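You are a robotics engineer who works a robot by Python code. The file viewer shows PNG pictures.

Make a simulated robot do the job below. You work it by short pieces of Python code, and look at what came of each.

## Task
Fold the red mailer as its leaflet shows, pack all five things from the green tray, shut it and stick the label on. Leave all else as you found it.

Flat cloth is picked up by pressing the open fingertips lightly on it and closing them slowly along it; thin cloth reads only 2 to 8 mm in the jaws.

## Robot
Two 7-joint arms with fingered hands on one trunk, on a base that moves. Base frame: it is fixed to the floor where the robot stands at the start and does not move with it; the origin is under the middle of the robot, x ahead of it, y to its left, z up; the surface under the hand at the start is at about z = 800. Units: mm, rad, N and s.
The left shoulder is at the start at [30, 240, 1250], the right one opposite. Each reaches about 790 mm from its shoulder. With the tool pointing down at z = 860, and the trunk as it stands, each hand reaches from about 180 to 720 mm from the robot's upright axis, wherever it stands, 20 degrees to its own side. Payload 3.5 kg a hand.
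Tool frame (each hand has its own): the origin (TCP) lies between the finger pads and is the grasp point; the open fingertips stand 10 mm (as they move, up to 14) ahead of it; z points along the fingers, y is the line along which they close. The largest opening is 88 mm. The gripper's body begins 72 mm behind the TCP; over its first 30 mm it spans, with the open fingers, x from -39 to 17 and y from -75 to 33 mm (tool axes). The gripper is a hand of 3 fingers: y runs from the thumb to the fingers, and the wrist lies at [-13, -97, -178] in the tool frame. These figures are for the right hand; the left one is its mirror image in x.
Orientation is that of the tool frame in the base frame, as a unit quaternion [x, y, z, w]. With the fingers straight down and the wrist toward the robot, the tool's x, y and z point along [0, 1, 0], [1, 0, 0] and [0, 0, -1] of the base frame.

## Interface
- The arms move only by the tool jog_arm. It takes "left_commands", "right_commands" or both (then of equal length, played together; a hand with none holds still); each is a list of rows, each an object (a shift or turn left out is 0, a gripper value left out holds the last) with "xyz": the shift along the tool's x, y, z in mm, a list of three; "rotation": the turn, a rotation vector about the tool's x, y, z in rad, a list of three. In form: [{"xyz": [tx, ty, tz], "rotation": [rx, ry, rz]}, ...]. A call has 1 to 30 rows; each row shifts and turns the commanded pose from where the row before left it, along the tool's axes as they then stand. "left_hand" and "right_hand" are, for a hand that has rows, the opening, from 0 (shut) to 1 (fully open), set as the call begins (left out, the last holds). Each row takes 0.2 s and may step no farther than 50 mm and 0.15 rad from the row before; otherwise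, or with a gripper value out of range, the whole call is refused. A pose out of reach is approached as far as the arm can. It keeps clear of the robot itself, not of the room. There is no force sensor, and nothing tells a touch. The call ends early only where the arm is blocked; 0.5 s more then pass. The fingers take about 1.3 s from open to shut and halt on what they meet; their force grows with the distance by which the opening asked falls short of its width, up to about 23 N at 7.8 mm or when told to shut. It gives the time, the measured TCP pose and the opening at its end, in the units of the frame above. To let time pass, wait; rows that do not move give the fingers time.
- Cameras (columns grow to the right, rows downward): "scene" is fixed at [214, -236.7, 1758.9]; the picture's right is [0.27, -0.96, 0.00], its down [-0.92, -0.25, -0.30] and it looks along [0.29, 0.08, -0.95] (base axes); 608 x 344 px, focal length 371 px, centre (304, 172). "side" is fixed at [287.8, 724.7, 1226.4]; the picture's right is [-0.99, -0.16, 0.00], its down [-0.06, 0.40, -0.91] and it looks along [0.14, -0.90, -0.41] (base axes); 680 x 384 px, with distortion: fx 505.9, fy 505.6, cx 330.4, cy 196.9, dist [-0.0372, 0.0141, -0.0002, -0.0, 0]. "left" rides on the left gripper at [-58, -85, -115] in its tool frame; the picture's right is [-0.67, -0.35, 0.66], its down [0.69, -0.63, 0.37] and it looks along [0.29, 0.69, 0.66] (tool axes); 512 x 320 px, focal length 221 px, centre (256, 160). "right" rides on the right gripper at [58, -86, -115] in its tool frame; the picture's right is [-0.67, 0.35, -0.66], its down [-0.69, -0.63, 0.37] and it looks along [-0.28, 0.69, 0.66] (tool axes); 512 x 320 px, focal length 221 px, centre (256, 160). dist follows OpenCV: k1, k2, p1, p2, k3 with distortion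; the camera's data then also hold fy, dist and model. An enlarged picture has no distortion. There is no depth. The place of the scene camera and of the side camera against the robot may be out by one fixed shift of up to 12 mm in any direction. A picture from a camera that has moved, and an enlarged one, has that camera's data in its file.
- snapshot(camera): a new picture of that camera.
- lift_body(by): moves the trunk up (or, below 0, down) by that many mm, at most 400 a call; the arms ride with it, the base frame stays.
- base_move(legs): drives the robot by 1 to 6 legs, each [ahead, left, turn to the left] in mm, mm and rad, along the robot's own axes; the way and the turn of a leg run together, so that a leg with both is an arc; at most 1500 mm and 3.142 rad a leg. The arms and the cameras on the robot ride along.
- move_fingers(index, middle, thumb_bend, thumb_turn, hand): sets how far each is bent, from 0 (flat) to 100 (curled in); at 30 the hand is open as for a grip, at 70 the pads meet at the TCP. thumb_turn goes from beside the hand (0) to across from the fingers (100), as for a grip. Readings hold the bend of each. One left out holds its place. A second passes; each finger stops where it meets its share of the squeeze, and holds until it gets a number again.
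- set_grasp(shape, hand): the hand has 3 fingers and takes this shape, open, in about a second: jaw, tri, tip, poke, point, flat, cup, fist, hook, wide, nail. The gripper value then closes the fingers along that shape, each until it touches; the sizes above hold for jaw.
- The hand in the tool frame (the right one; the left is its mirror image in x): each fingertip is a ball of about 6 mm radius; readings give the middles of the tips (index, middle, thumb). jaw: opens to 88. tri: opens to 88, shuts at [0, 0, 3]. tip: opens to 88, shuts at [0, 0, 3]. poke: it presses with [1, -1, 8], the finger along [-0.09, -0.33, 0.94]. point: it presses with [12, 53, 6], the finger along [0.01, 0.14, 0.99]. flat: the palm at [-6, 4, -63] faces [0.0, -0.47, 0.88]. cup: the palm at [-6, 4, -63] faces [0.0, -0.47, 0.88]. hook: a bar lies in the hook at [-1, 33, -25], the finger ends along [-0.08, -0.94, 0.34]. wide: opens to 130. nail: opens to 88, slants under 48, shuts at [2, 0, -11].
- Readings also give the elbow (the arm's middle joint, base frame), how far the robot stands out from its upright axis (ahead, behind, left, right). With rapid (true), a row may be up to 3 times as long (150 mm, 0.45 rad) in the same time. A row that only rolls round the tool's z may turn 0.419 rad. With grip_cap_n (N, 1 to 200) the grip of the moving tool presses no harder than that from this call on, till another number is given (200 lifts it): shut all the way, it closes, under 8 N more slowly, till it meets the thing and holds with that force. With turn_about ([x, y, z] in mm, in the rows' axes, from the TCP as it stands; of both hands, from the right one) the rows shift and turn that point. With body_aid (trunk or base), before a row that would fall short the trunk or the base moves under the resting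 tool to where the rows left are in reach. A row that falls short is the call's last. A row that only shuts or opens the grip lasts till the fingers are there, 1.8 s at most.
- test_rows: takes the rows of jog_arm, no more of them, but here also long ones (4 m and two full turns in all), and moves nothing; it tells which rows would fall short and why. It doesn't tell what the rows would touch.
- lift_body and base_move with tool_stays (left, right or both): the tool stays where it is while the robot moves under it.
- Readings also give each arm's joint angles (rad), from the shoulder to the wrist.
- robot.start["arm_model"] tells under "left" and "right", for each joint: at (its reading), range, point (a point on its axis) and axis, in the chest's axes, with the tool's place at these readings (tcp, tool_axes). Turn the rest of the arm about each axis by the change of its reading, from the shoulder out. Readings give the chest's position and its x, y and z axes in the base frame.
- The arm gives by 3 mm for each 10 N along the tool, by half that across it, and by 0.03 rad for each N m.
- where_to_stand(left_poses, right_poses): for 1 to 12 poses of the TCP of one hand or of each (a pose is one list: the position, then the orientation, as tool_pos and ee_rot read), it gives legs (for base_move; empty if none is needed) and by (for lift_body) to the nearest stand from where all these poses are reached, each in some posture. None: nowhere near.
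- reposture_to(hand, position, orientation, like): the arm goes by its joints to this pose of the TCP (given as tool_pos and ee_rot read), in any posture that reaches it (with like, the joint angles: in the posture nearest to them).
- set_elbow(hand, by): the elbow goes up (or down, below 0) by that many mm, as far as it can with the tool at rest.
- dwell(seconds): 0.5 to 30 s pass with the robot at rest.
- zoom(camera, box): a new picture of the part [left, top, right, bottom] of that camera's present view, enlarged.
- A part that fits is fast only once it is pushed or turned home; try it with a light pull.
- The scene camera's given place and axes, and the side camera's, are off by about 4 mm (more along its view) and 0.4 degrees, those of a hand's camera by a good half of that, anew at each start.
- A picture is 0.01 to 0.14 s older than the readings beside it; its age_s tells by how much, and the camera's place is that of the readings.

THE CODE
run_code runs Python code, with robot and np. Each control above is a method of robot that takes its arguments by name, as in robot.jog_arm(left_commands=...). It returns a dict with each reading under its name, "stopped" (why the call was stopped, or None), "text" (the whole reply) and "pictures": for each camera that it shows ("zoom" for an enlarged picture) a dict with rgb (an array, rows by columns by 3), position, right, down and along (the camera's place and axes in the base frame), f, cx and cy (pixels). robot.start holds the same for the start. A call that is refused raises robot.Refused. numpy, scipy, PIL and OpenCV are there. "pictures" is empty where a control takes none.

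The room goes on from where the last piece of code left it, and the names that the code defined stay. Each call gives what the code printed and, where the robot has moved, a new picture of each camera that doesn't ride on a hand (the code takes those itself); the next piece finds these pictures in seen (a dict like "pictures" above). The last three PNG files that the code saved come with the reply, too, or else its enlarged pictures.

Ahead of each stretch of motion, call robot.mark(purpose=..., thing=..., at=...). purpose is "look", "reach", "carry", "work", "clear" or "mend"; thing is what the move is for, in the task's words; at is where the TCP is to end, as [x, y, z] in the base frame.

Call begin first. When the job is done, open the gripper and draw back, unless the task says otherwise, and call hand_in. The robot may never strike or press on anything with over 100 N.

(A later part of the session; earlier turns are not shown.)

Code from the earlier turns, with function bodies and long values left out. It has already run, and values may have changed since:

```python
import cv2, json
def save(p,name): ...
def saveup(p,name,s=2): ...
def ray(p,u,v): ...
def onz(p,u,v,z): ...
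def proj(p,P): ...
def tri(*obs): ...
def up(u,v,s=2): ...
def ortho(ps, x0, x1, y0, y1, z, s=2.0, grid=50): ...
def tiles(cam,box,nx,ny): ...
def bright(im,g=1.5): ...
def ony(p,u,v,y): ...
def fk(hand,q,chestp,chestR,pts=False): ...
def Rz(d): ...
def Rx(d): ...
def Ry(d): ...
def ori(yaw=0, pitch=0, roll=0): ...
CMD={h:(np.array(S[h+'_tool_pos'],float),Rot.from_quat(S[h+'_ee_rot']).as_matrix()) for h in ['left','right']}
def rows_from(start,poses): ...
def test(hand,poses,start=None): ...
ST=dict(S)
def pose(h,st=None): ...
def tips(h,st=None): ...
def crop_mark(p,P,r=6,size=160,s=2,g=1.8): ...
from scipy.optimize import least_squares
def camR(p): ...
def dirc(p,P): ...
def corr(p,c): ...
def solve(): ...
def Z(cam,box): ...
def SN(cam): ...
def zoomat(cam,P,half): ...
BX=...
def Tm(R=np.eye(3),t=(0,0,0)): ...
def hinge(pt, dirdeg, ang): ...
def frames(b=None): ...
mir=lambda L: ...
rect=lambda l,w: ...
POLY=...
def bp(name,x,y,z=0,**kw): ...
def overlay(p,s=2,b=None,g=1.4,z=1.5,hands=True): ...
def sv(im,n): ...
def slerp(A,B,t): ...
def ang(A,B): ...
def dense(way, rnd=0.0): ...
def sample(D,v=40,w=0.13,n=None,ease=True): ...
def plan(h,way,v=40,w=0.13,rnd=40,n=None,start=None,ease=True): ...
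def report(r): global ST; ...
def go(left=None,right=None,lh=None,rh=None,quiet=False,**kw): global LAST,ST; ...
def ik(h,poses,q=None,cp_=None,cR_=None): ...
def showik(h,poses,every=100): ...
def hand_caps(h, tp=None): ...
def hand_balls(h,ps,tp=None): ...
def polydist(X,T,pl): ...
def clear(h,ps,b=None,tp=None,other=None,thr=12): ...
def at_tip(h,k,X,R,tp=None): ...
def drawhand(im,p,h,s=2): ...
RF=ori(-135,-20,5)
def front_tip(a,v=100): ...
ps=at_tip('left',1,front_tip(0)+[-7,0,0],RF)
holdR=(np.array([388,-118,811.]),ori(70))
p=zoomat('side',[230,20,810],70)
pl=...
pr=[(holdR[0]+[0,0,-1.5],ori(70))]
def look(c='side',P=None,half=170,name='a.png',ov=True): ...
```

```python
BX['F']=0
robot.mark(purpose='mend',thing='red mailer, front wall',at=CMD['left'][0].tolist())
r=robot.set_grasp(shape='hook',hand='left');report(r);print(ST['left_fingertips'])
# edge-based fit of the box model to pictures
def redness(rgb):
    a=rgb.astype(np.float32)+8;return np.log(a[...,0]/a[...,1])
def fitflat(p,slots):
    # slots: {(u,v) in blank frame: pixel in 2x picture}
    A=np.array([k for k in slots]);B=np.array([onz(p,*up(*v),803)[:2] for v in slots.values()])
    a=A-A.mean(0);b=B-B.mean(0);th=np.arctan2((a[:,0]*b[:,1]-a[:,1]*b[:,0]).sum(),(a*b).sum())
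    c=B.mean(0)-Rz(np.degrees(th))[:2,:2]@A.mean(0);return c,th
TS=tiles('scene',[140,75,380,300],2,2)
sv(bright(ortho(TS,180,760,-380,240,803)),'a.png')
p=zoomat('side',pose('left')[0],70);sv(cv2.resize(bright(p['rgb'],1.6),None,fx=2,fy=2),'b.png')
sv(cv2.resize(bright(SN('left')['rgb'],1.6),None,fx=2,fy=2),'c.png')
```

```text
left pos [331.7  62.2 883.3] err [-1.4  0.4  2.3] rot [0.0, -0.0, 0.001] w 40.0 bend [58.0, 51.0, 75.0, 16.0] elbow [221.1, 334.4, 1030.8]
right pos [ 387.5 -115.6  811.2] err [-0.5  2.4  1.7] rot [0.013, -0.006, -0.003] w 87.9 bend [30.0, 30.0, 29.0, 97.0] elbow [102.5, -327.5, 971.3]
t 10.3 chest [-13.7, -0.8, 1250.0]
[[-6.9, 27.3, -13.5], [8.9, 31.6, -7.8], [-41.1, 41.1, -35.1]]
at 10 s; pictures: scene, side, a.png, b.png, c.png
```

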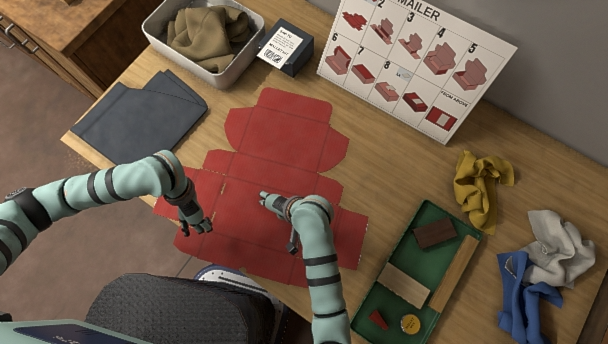

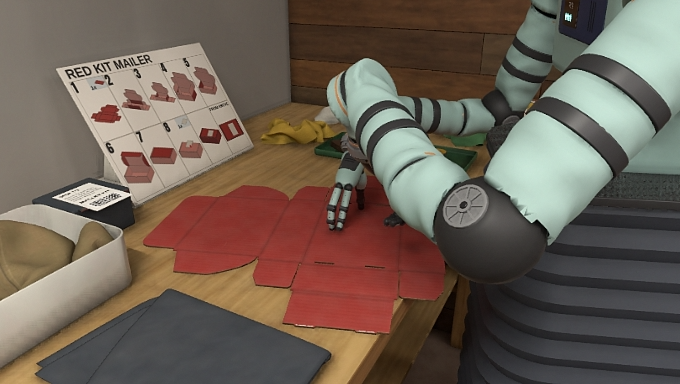

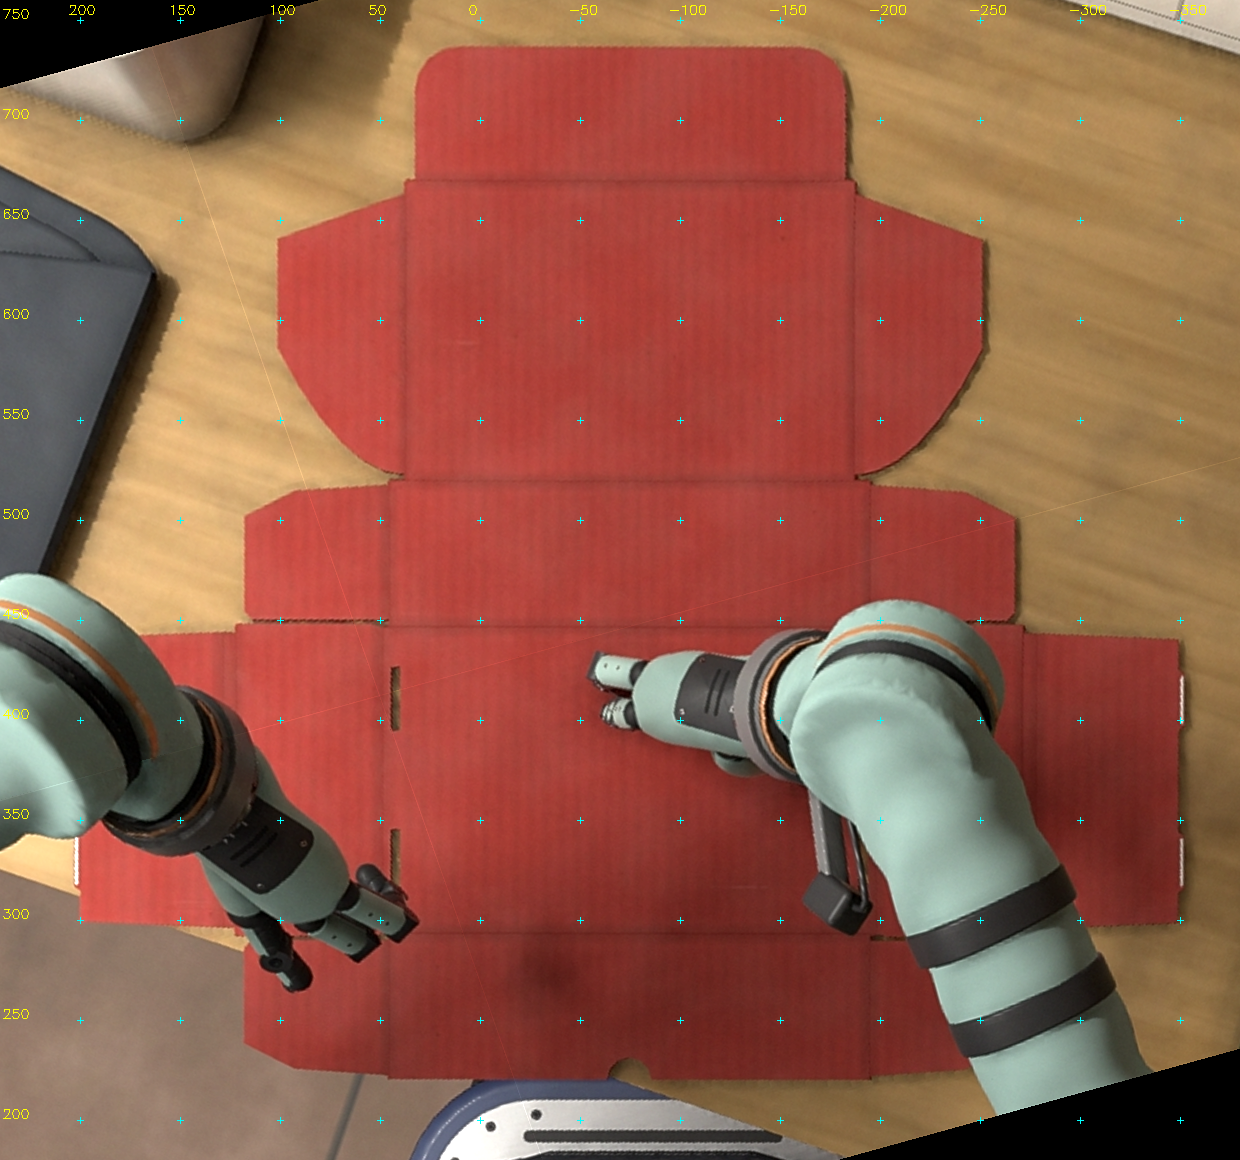

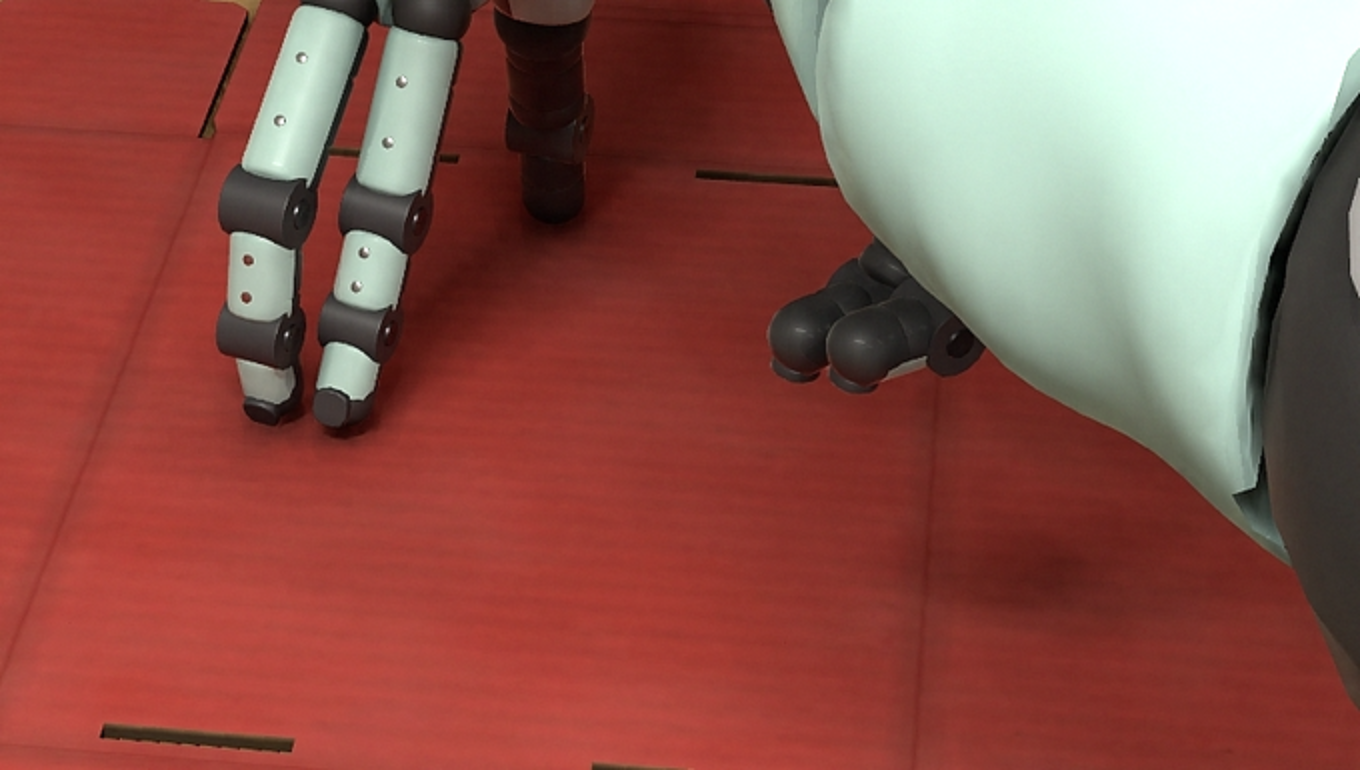

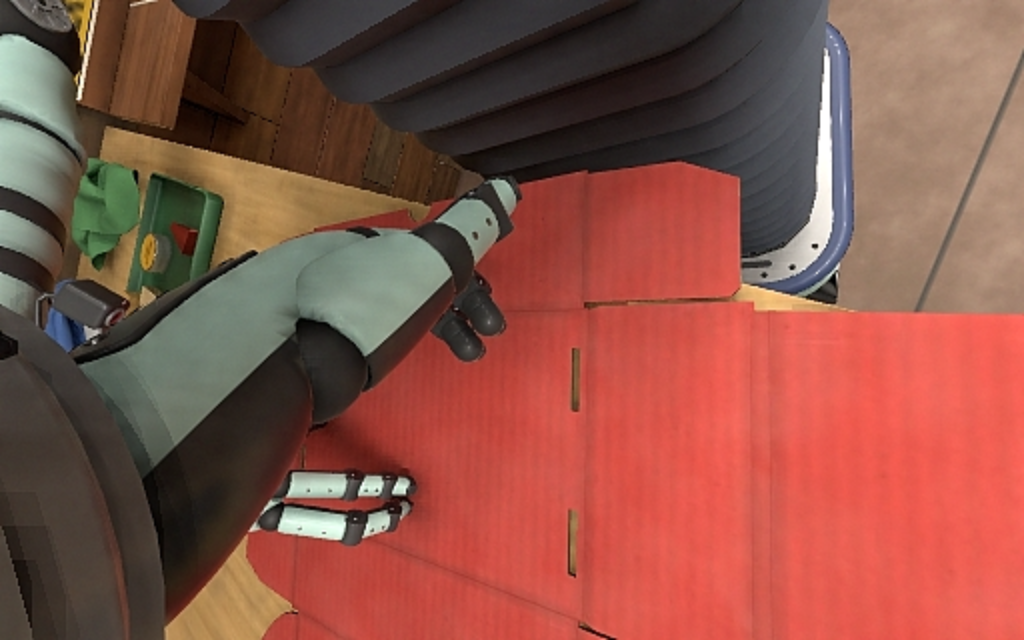

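```python
BX.update(x=370.3,y=-74.8,th=-0.002)
r=robot.move_fingers(thumb_bend=15,thumb_turn=97,hand='left');report(r);print(ST['left_fingertips'])
RF=ori(-135,-20,2)
def front_tip(a,v=98):
    r=np.interp(a,[0,30,60],[63,61,60]);return bp('F',r,-v,-8,F=a)
t0=front_tip(0)
way=[at_tip('left',1,X,RF) for X in ([216,t0[1],845],[211.5,t0[1],800],[213,t0[1],790],t0+[0,0,-3.5])]
pl=plan('left',way[:1]+[way[1]],rnd=30,ease=False,v=30)+way[2:3]+plan('left',way[3:],v=11,start=way[2],ease=False)
for q in pl: print(q[0],clear('left',q,thr=15))
for a in [0,20,45,70,90,115]:
    ps=at_tip('left',1,front_tip(a),RF);print(a,front_tip(a),clear('left',ps,{'F':a},other=('right',holdR),thr=20))
```

```text
left pos [331.7  62.3 883.3] err [-1.4  0.5  2.3] rot [0.0, 0.0, -0.001] w 71.1 bend [60.0, 52.0, 33.0, 35.0] elbow [221.1, 334.4, 1030.8]
right pos [ 387.5 -115.6  811.2] err [-0.5  2.4  1.7] rot [0.013, -0.006, -0.003] w 87.9 bend [30.0, 30.0, 29.0, 97.0] elbow [102.5, -327.5, 971.3]
t 11.6 chest [-13.7, -0.8, 1250.0]
[[-6.3, 27.6, -14.0], [8.8, 30.5, -8.0], [-67.1, -33.0, -22.1]]
[305.4  59.1 871.8] 
[277.7  56.3 862.7] 
[250.4  53.6 852.8] 
[231.4  51.8 831.6] COLUMN:idx1 4.5
[227.8  51.8 802.6] F:mid3 3.3; COLUMN:idx1 0.9
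[229.3  51.8 792.6] F:mid3 6.6; COLUMN:idx1 2.4
[238.3  51.8 792.6] F:mid3 3.4; eFL:idx3 9.9; COLUMN:idx1 11.4
[247.2  51.8 792.6] F:mid2 -3.0; eFL:idx3 5.6
0 [231.   23.5 793.5] F:idx3 -5.8; eFL:idx3 4.9
20 [233.3  23.5 815.1] F:idx3 -1.9; eFL:idx3 5.7
45 [245.6  23.4 838.6] F:mid3 0.3; eFL:idx3 8.2
70 [266.   23.4 855.1] F:mid3 0.3; eFL:idx3 11.6
90 [286.   23.4 861.5] F:mid3 0.3; eFL:idx3 13.8
115 [312.1  23.3 859.3] F:mid3 0.3; eFL:idx3 15.2
at 12 s; pictures: scene, side
```

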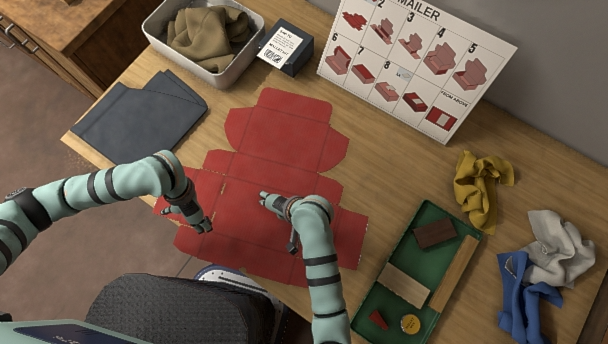

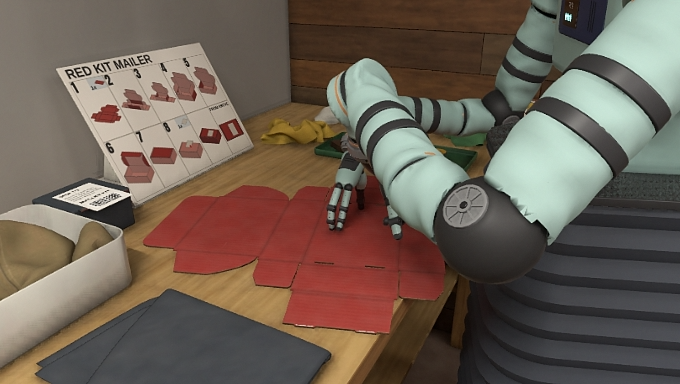

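```python
RF=ori(-130,-20,0)
def front_tip(a,v=98):
    r=np.interp(a,[0,30,60],[61,60,60]);n=np.interp(a,[0,20,45],[-15,-11,-8]);return bp('F',r,-v,n,F=a)
t0=front_tip(0)
way=[at_tip('left',1,X,RF) for X in ([214,t0[1],850],[212,t0[1],800],[213,t0[1],786],t0+[0,0,-2])]
pl=plan('left',way[:2],rnd=25,ease=False,v=30)+way[2:3]+plan('left',way[3:],v=11,start=way[2],ease=False)
pr=[(holdR[0]+[0,0,-3],ori(70))]
robot.mark(purpose='mend',thing='red mailer, front wall',at=pl[-1][0].tolist())
go(left=pl,right=pr);print(ST['left_fingertips'],tips('left'))
look('side',[230,20,810],70)
```

```text
left pos [245.4  52.7 787. ] err [-1.  -0.5 -0.4] rot [-0.001, -0.007, -0.004] w 74.1 bend [60.0, 52.0, 8.0, 95.0] elbow [148.8, 326.9, 986.4]
right pos [ 387.8 -115.3  810.6] err [-0.2  2.7  2.6] rot [0.018, -0.011, -0.001] w 87.4 bend [30.0, 30.0, 29.0, 97.0] elbow [100.8, -328.1, 970.2]
t 13.9 chest [-16.9, -0.4, 1250.8]
[[-6.3, 27.6, -14.0], [8.8, 30.5, -8.0], [-4.9, -61.6, -3.1]] [[220.7  33.3 790.6]
 [231.9  23.  784. ]
 [278.2  99.3 811.2]]
at 14 s; pictures: scene, side, a.png
```

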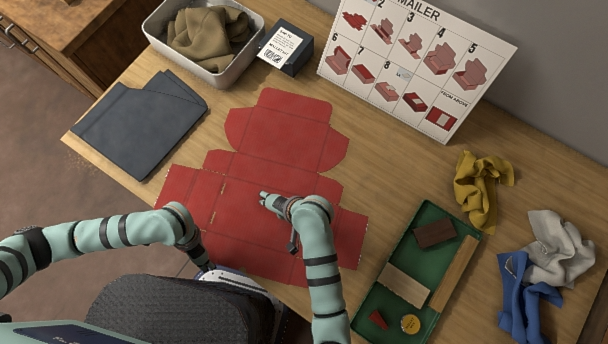

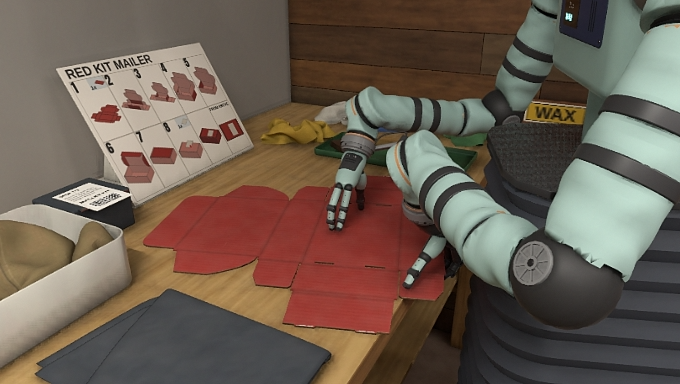

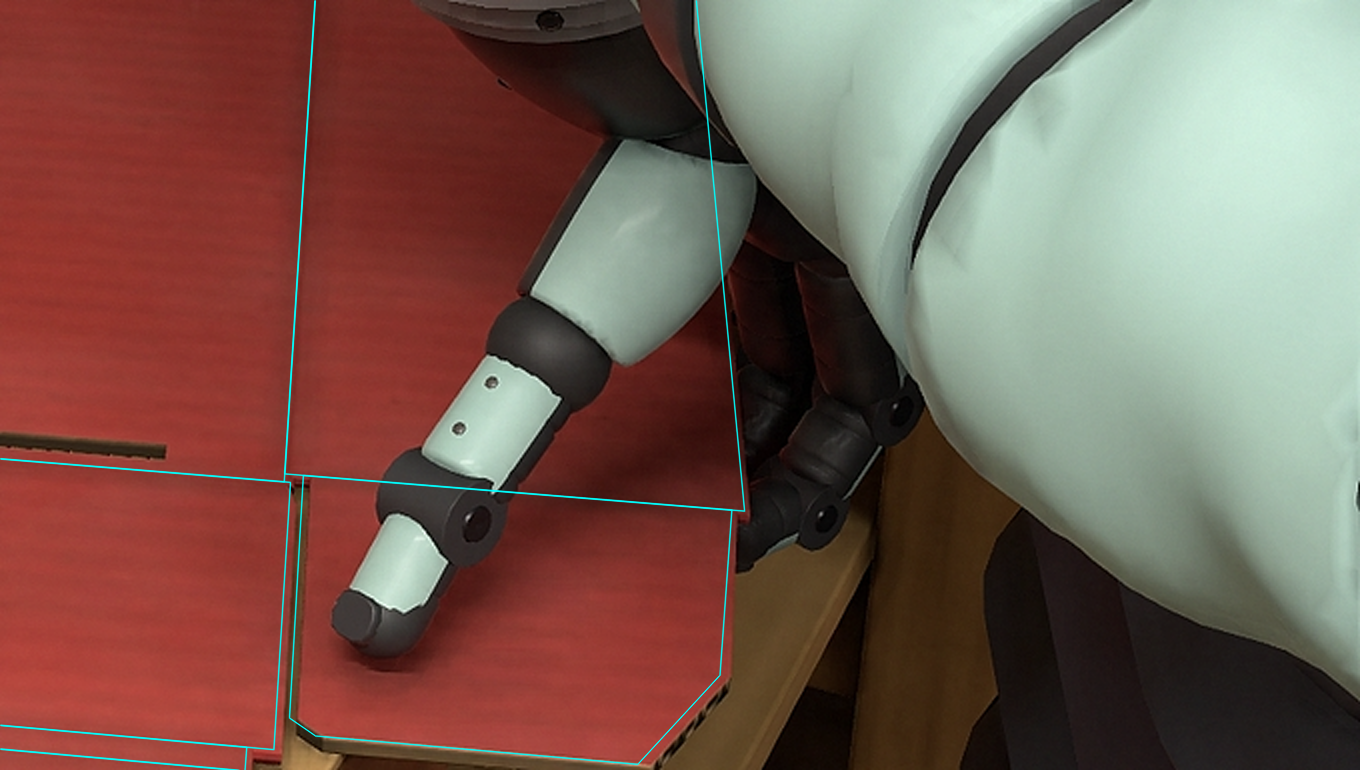

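```python
pl=[at_tip('left',1,front_tip(a),RF) for a in [5,13,23,34,46,58,70,82,93,102,108,112,113]]
robot.mark(purpose='work',thing='red mailer, front wall',at=pl[-1][0].tolist())
go(left=pl);print(tips('left'))
BX['F']=113
look('side',half=130);look('scene',half=130,name='b.png')
```

```text
left pos [321.4  54.3 864.7] err [-2.1  1.3  1.9] rot [0.0, 0.002, -0.004] w 74.3 bend [59.0, 50.0, 8.0, 95.0] elbow [220.4, 323.4, 1025.8]
right pos [ 389. -116.  811.] err [1. 2. 3.] rot [0.014, -0.011, -0.005] w 78.8 bend [30.0, 29.0, 38.0, 97.0] elbow [104.7, -327.3, 969.7]
t 16.7 chest [-16.1, 0.3, 1251.4]
[[296.7  34.9 868.4]
 [305.5  23.4 861.2]
 [354.5  99.9 887.7]]
at 18 s; pictures: scene, side, a.png, b.png
```

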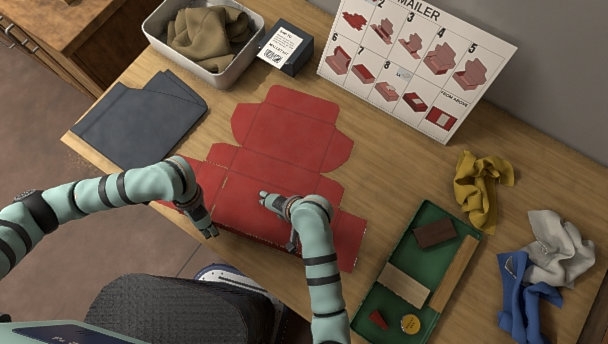

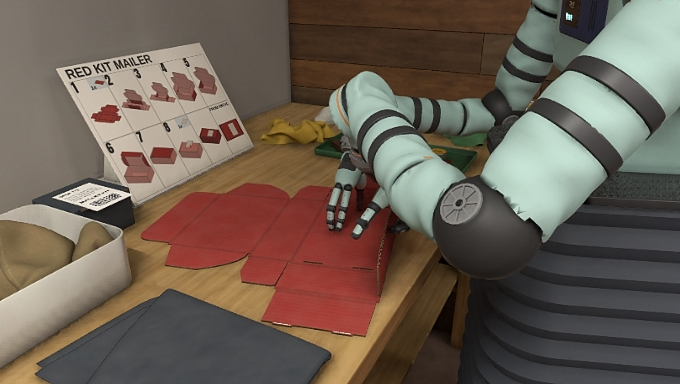

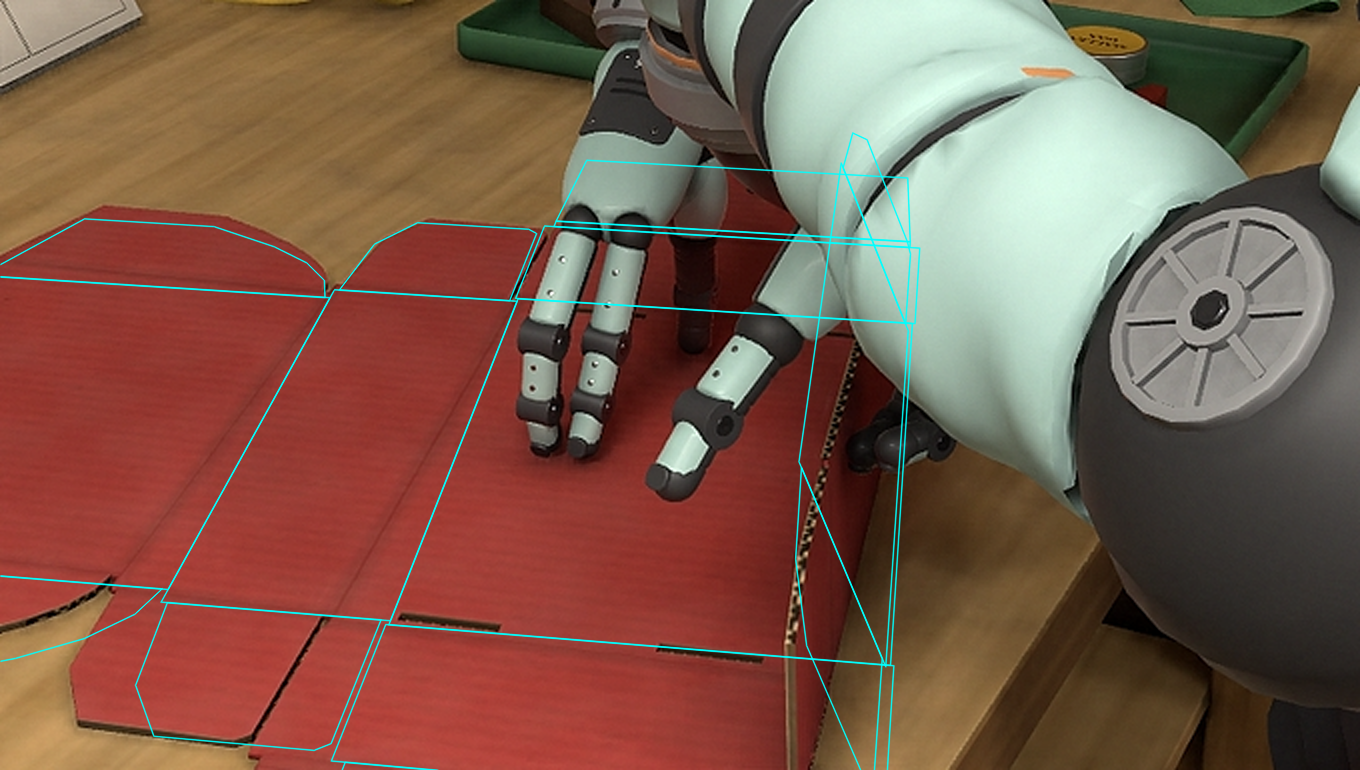

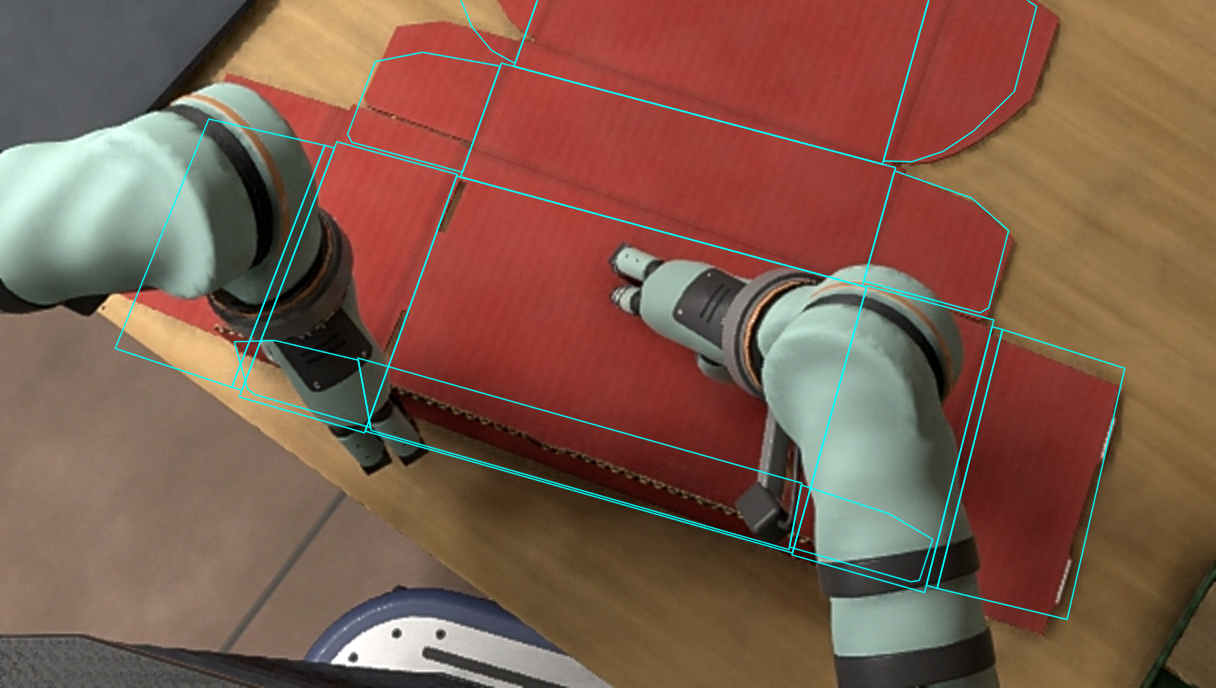

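```python
PIC={}
def look(c='side',P=None,half=170,name='a.png',ov=True,g=1.4):
    p=zoomat(c,P if P is not None else [BX['x'],BX['y'],830],half) if half else SN(c)
    PIC[name[0]]=p
    sv(overlay(p,g=g) if ov else cv2.resize(bright(p['rgb'],g),None,fx=2,fy=2,interpolation=cv2.INTER_CUBIC),name);return p
def fit(keys,obs,apply=True):
    def res(x):
        T=frames({**BX,**dict(zip(keys,x))});r=[]
        for p,k,q,uv in obs:
            p=PIC[p] if isinstance(p,str) else p
            X=(T[k]@np.r_[q,1.5,1][[0,1,2,-1]])[:3];d=(X-p['position'])@p['along']
            r+=list((proj(p,X)[0]-np.array(up(*uv)))*d/p['f'])
        return np.array(r)
    s=least_squares(res,[BX[k] for k in keys],x_scale=[0.005 if k=='th' else 1 for k in keys],loss='soft_l1')
    print({k:round(float(v),4 if k=='th' else 1) for k,v in zip(keys,s.x)},'res mm',np.linalg.norm(s.fun.reshape(-1,2),axis=1))
    if apply: BX.update(zip(keys,map(float,s.x)))
look('side',half=130);look('scene',half=130,name='b.png')
fit(['x','y','th','F'],[('b','eBL',(72,-54),(397,28)),('b','base',(56.2,117.1),(461,181)),('b','iR',(71,70.5),(1120,384)),('b','iR',(71,-70.5),(1045,633)),('b','iL',(71,-70.5),(227,74)),('b','flR',(63,120),(1058,19)),
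('a','base',(56.2,117.1),(400,619)),('a','base',(-56.2,117.1),(761,659)),('a','eFL',(47,67,0),(790,643)),('b','F',(73,-120.3,0),(392,387))])
look('side',half=130);look('scene',half=130,name='b.png')
```

```text
{'x': 379.8, 'y': -70.2, 'th': -0.0734, 'F': 95.3} res mm [ 0.4  1.5  0.6  0.9  0.8  1.   0.9  0.1 23.3 33.1]
at 20 s; pictures: a.png, b.png
```

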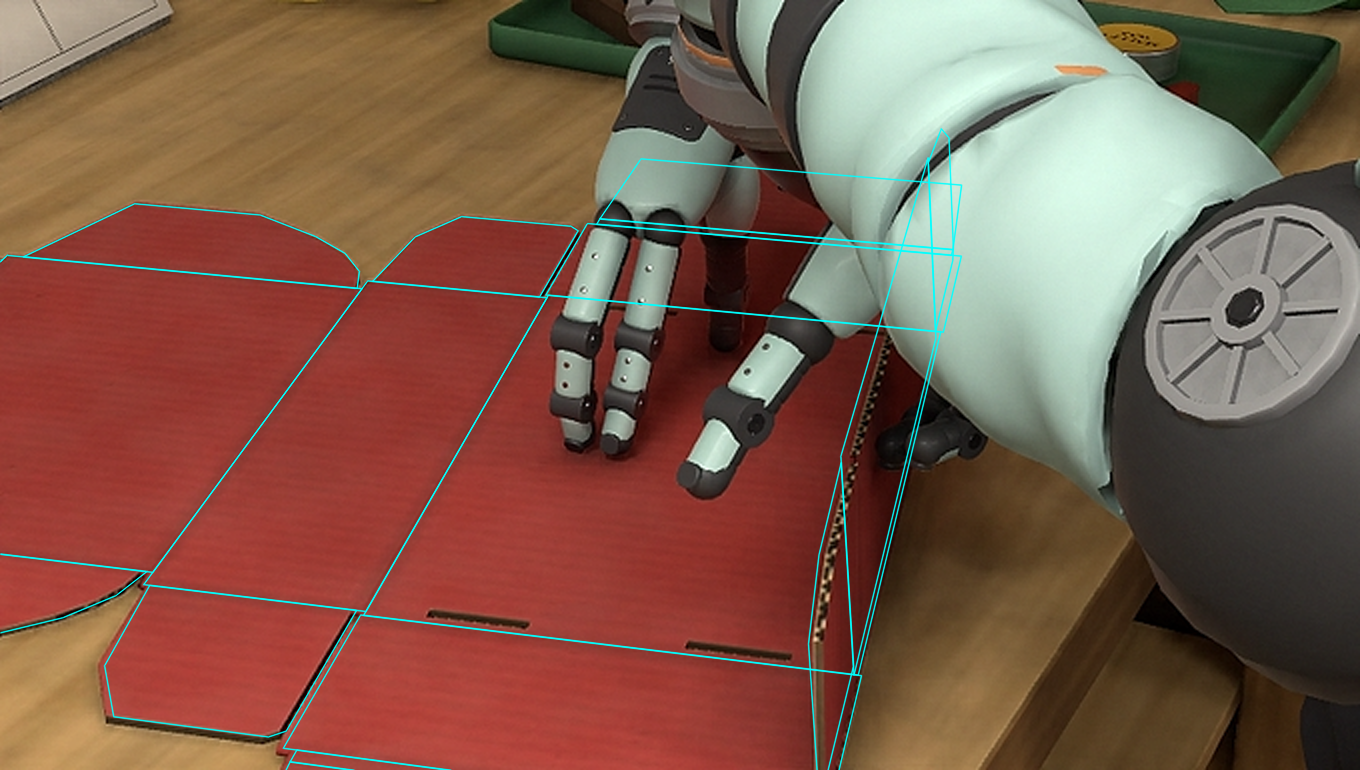

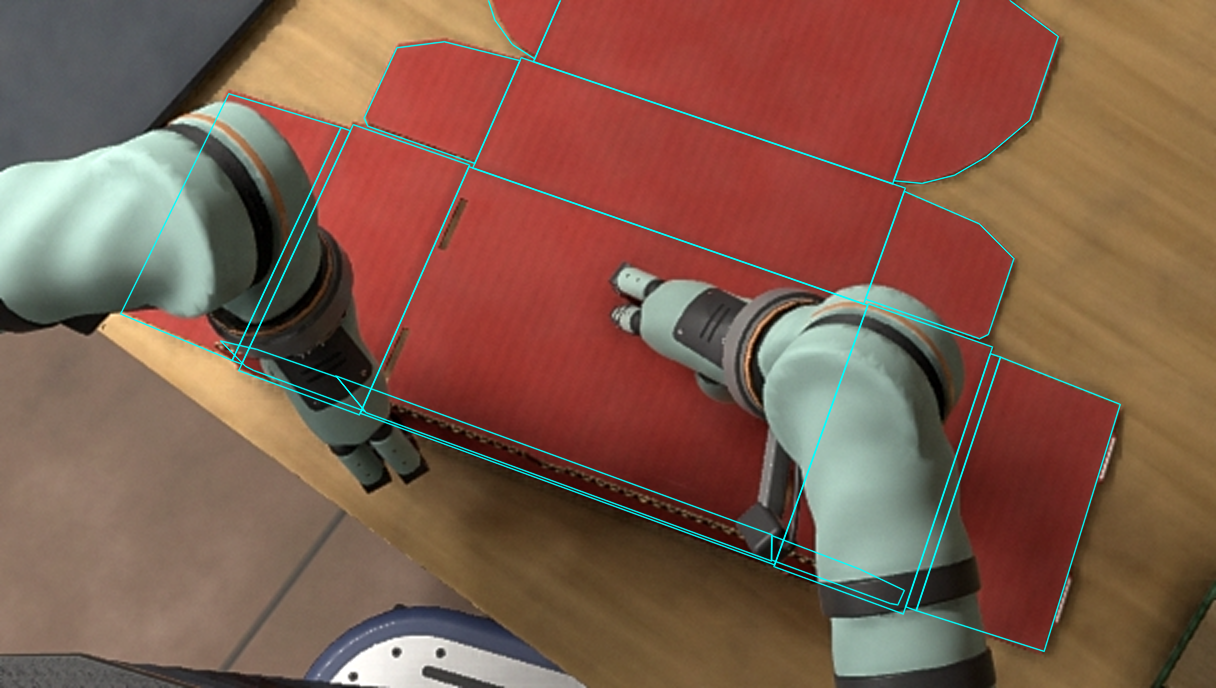

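```python
BX['F']=92
def ftip(a,v,r=58): return bp('F',r,-v,-7.5,F=a)
way=[at_tip('left',1,X,RF) for X in (ftip(65,85),ftip(52,55),ftip(48,28))]
pl=plan('left',way,rnd=20,v=22)
hR=(CMD['right'][0]+[0,0,-1.5],CMD['right'][1])
for a in (60,100,130): print(clear('left',at_tip('left',1,ftip(a,28),RF),{'F':a},other=('right',hR),thr=25),'|',clear('right',hR,{'F':a},thr=15))
robot.mark(purpose='work',thing='red mailer, front wall',at=pl[-1][0].tolist())
go(left=pl,right=[hR]);print(tips('left'))
look('side',half=130);look('scene',half=130,name='b.png')
```

```text
F:mid3 -0.2 | base:mid3 -6.8; table:mid3 -3.8
F:mid3 -0.2 | base:mid3 -6.8; table:mid3 -3.8
F:mid3 -0.2 | base:mid3 -6.8; F:th1 13.9; table:mid3 -3.8
left pos [274.7  -3.  843.8] err [-2.4 -0.5  0.7] rot [0.002, 0.0, -0.0] w 74.2 bend [59.0, 52.0, 8.0, 95.0] elbow [203.9, 278.0, 1002.6]
right pos [ 389.  -116.4  811.5] err [1.  1.6 5. ] rot [0.02, -0.014, 0.001] w 87.7 bend [30.0, 30.0, 25.0, 97.0] elbow [101.4, -330.2, 970.9]
t 21.0 chest [-15.7, -0.1, 1251.2]
[[250.1 -22.5 847.5]
 [261.7 -33.1 841.8]
 [307.6  42.7 866.9]]
at 21 s; pictures: scene, side, a.png, b.png
```

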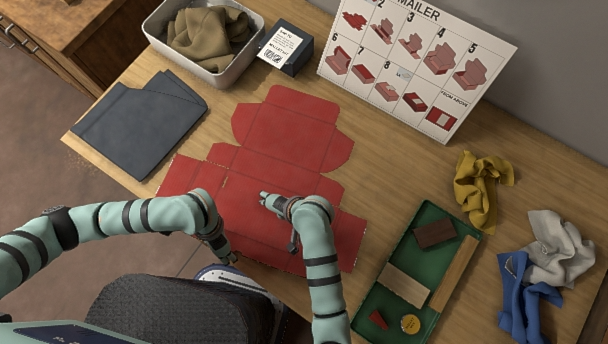

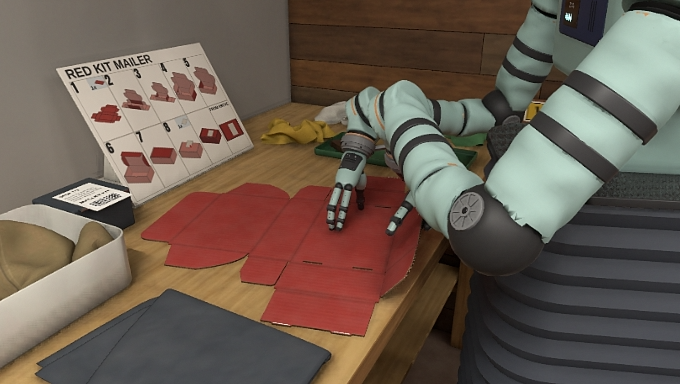

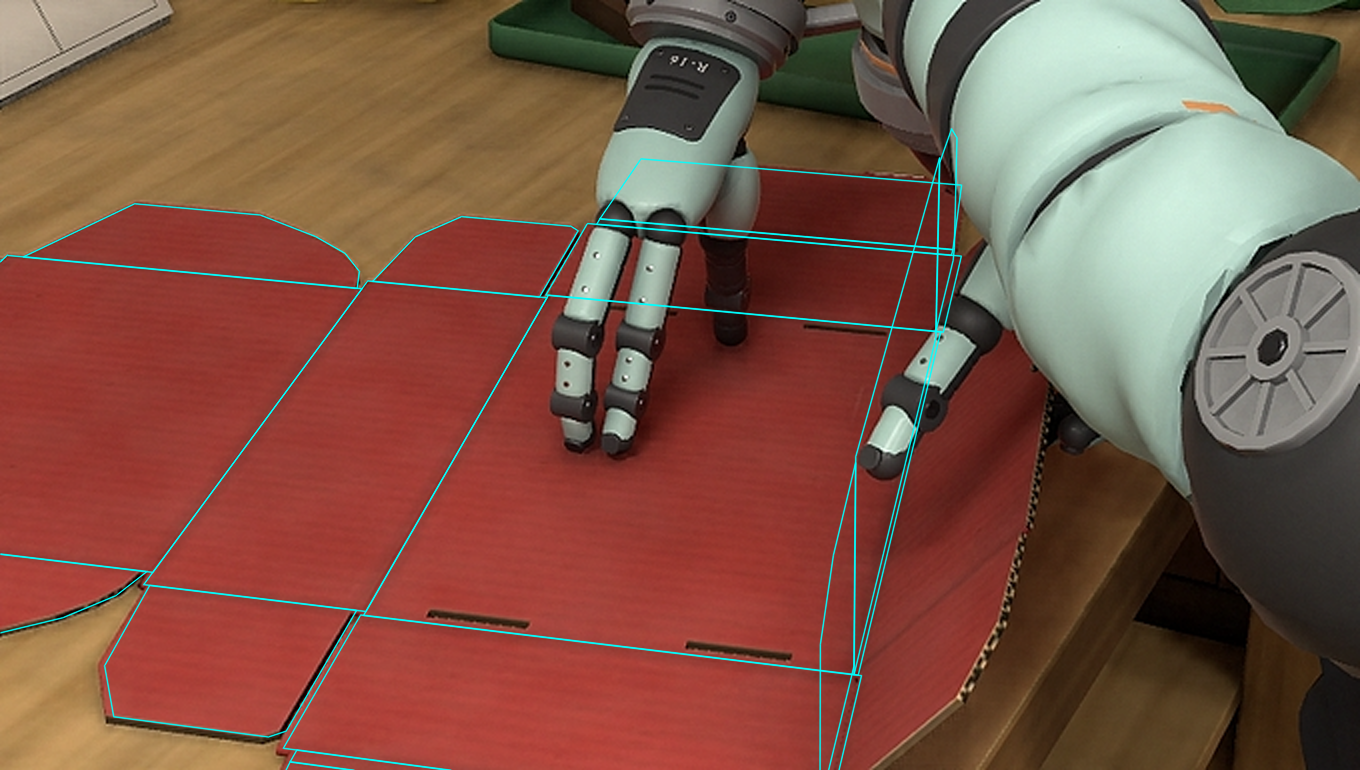

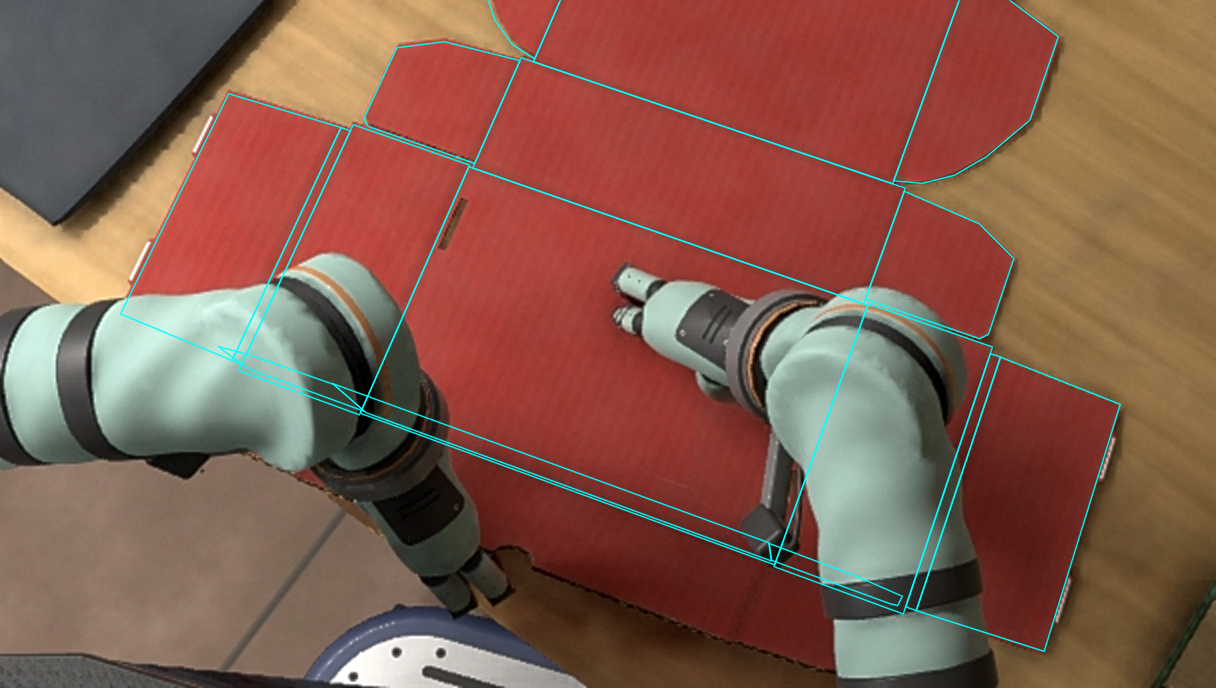

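```python
fit(['F'],[('a','eFL',(47,67),(958,699)),('b','F',(73,0),(510,560))])
print(clear('left',pose('left')))
look('side',tips('left')[1],56,ov=False,g=2.2);look('left',half=None,name='b.png')
```

```text
{'F': 49.0} res mm [23.7  2.2]
F:mid3 -0.9
at 21 s; pictures: a.png, b.png
```

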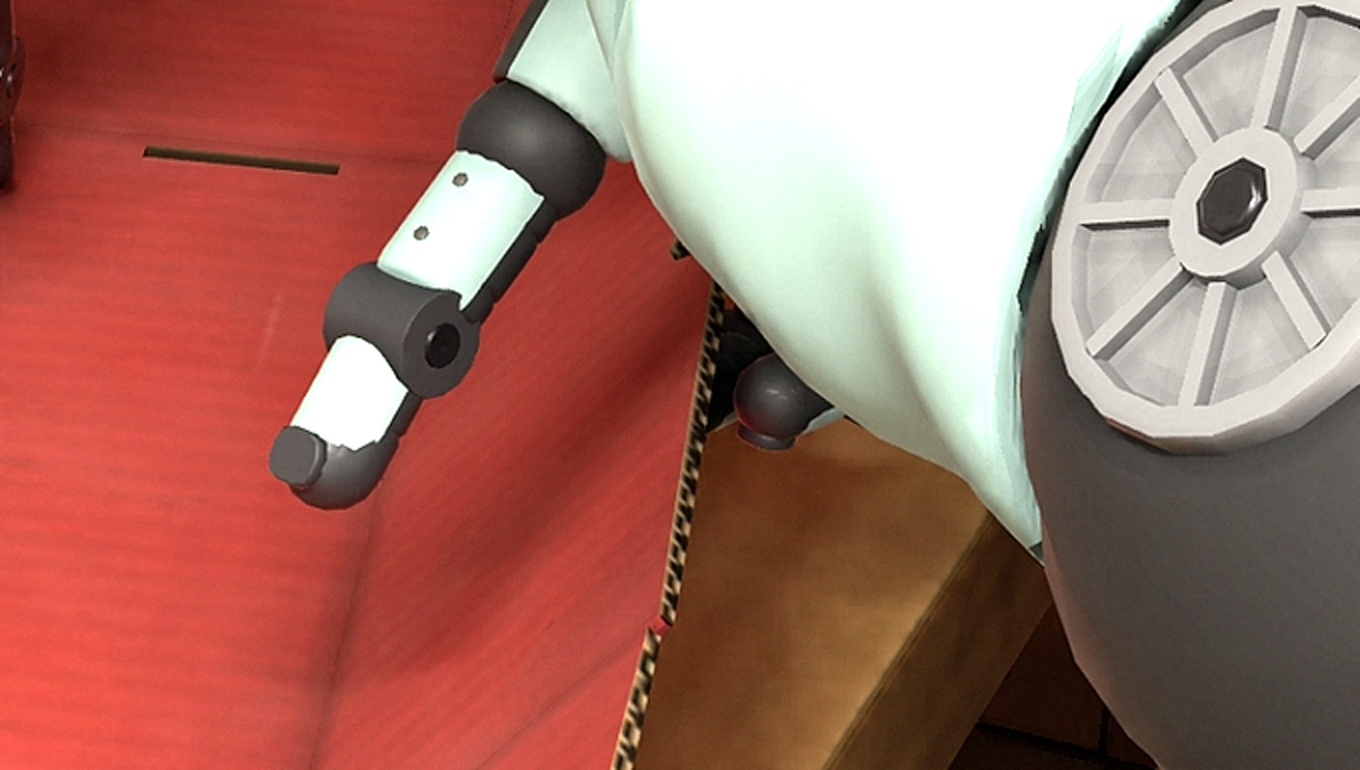

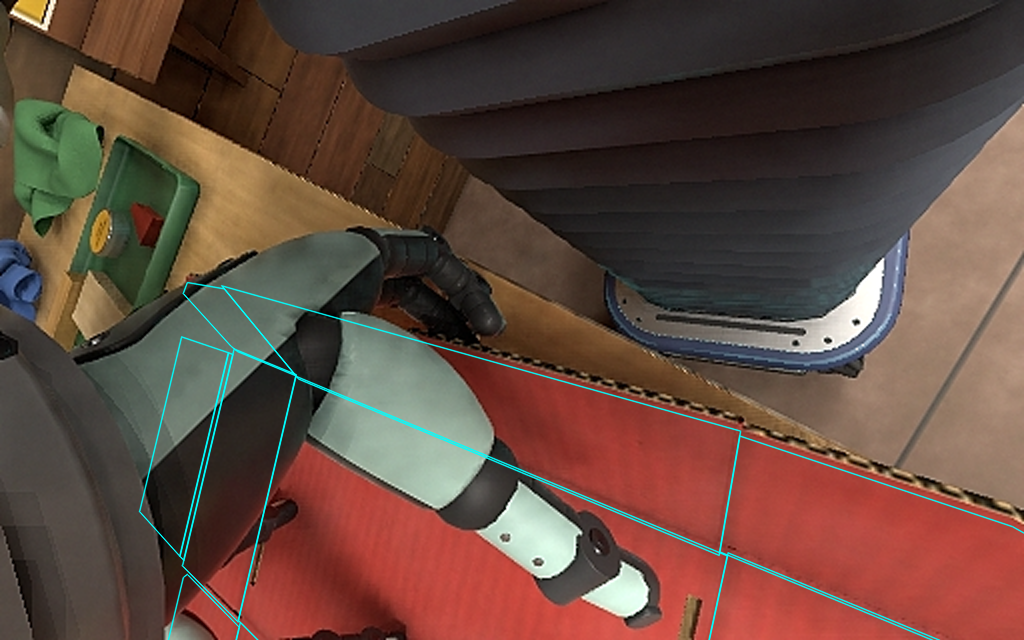

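```python
pl=[at_tip('left',1,ftip(a,28)+[1.5,0,-1.5],RF) for a in [56,70,85,100,114,126,135,140,140,140]]
print([clear('left',q,{'F':a},thr=8) for q,a in zip(pl[-5:],[126,135,140])])
robot.mark(purpose='work',thing='red mailer, front wall',at=pl[-1][0].tolist())
go(left=pl);print(tips('left'));BX['F']=140
look('side',half=130);look('scene',half=130,name='b.png')
```

```text
['F:mid3 -2.3', 'F:mid3 -2.3', 'F:mid3 -2.3']
left pos [356.1 -10.9 848.1] err [-3.5 -1.4  3.1] rot [-0.003, 0.002, -0.009] w 74.2 bend [59.0, 51.0, 8.0, 95.0] elbow [236.5, 249.3, 1027.6]
right pos [ 388.6 -117.4  811.5] err [0.6 0.6 5. ] rot [0.018, -0.015, -0.001] w 80.5 bend [30.0, 30.0, 37.0, 97.0] elbow [102.6, -327.3, 969.3]
t 23.0 chest [-16.1, -0.5, 1250.4]
[[331.4 -30.1 851.9]
 [340.1 -41.8 845.6]
 [389.5  34.6 870.9]]
at 24 s; pictures: scene, side, a.png, b.png
```

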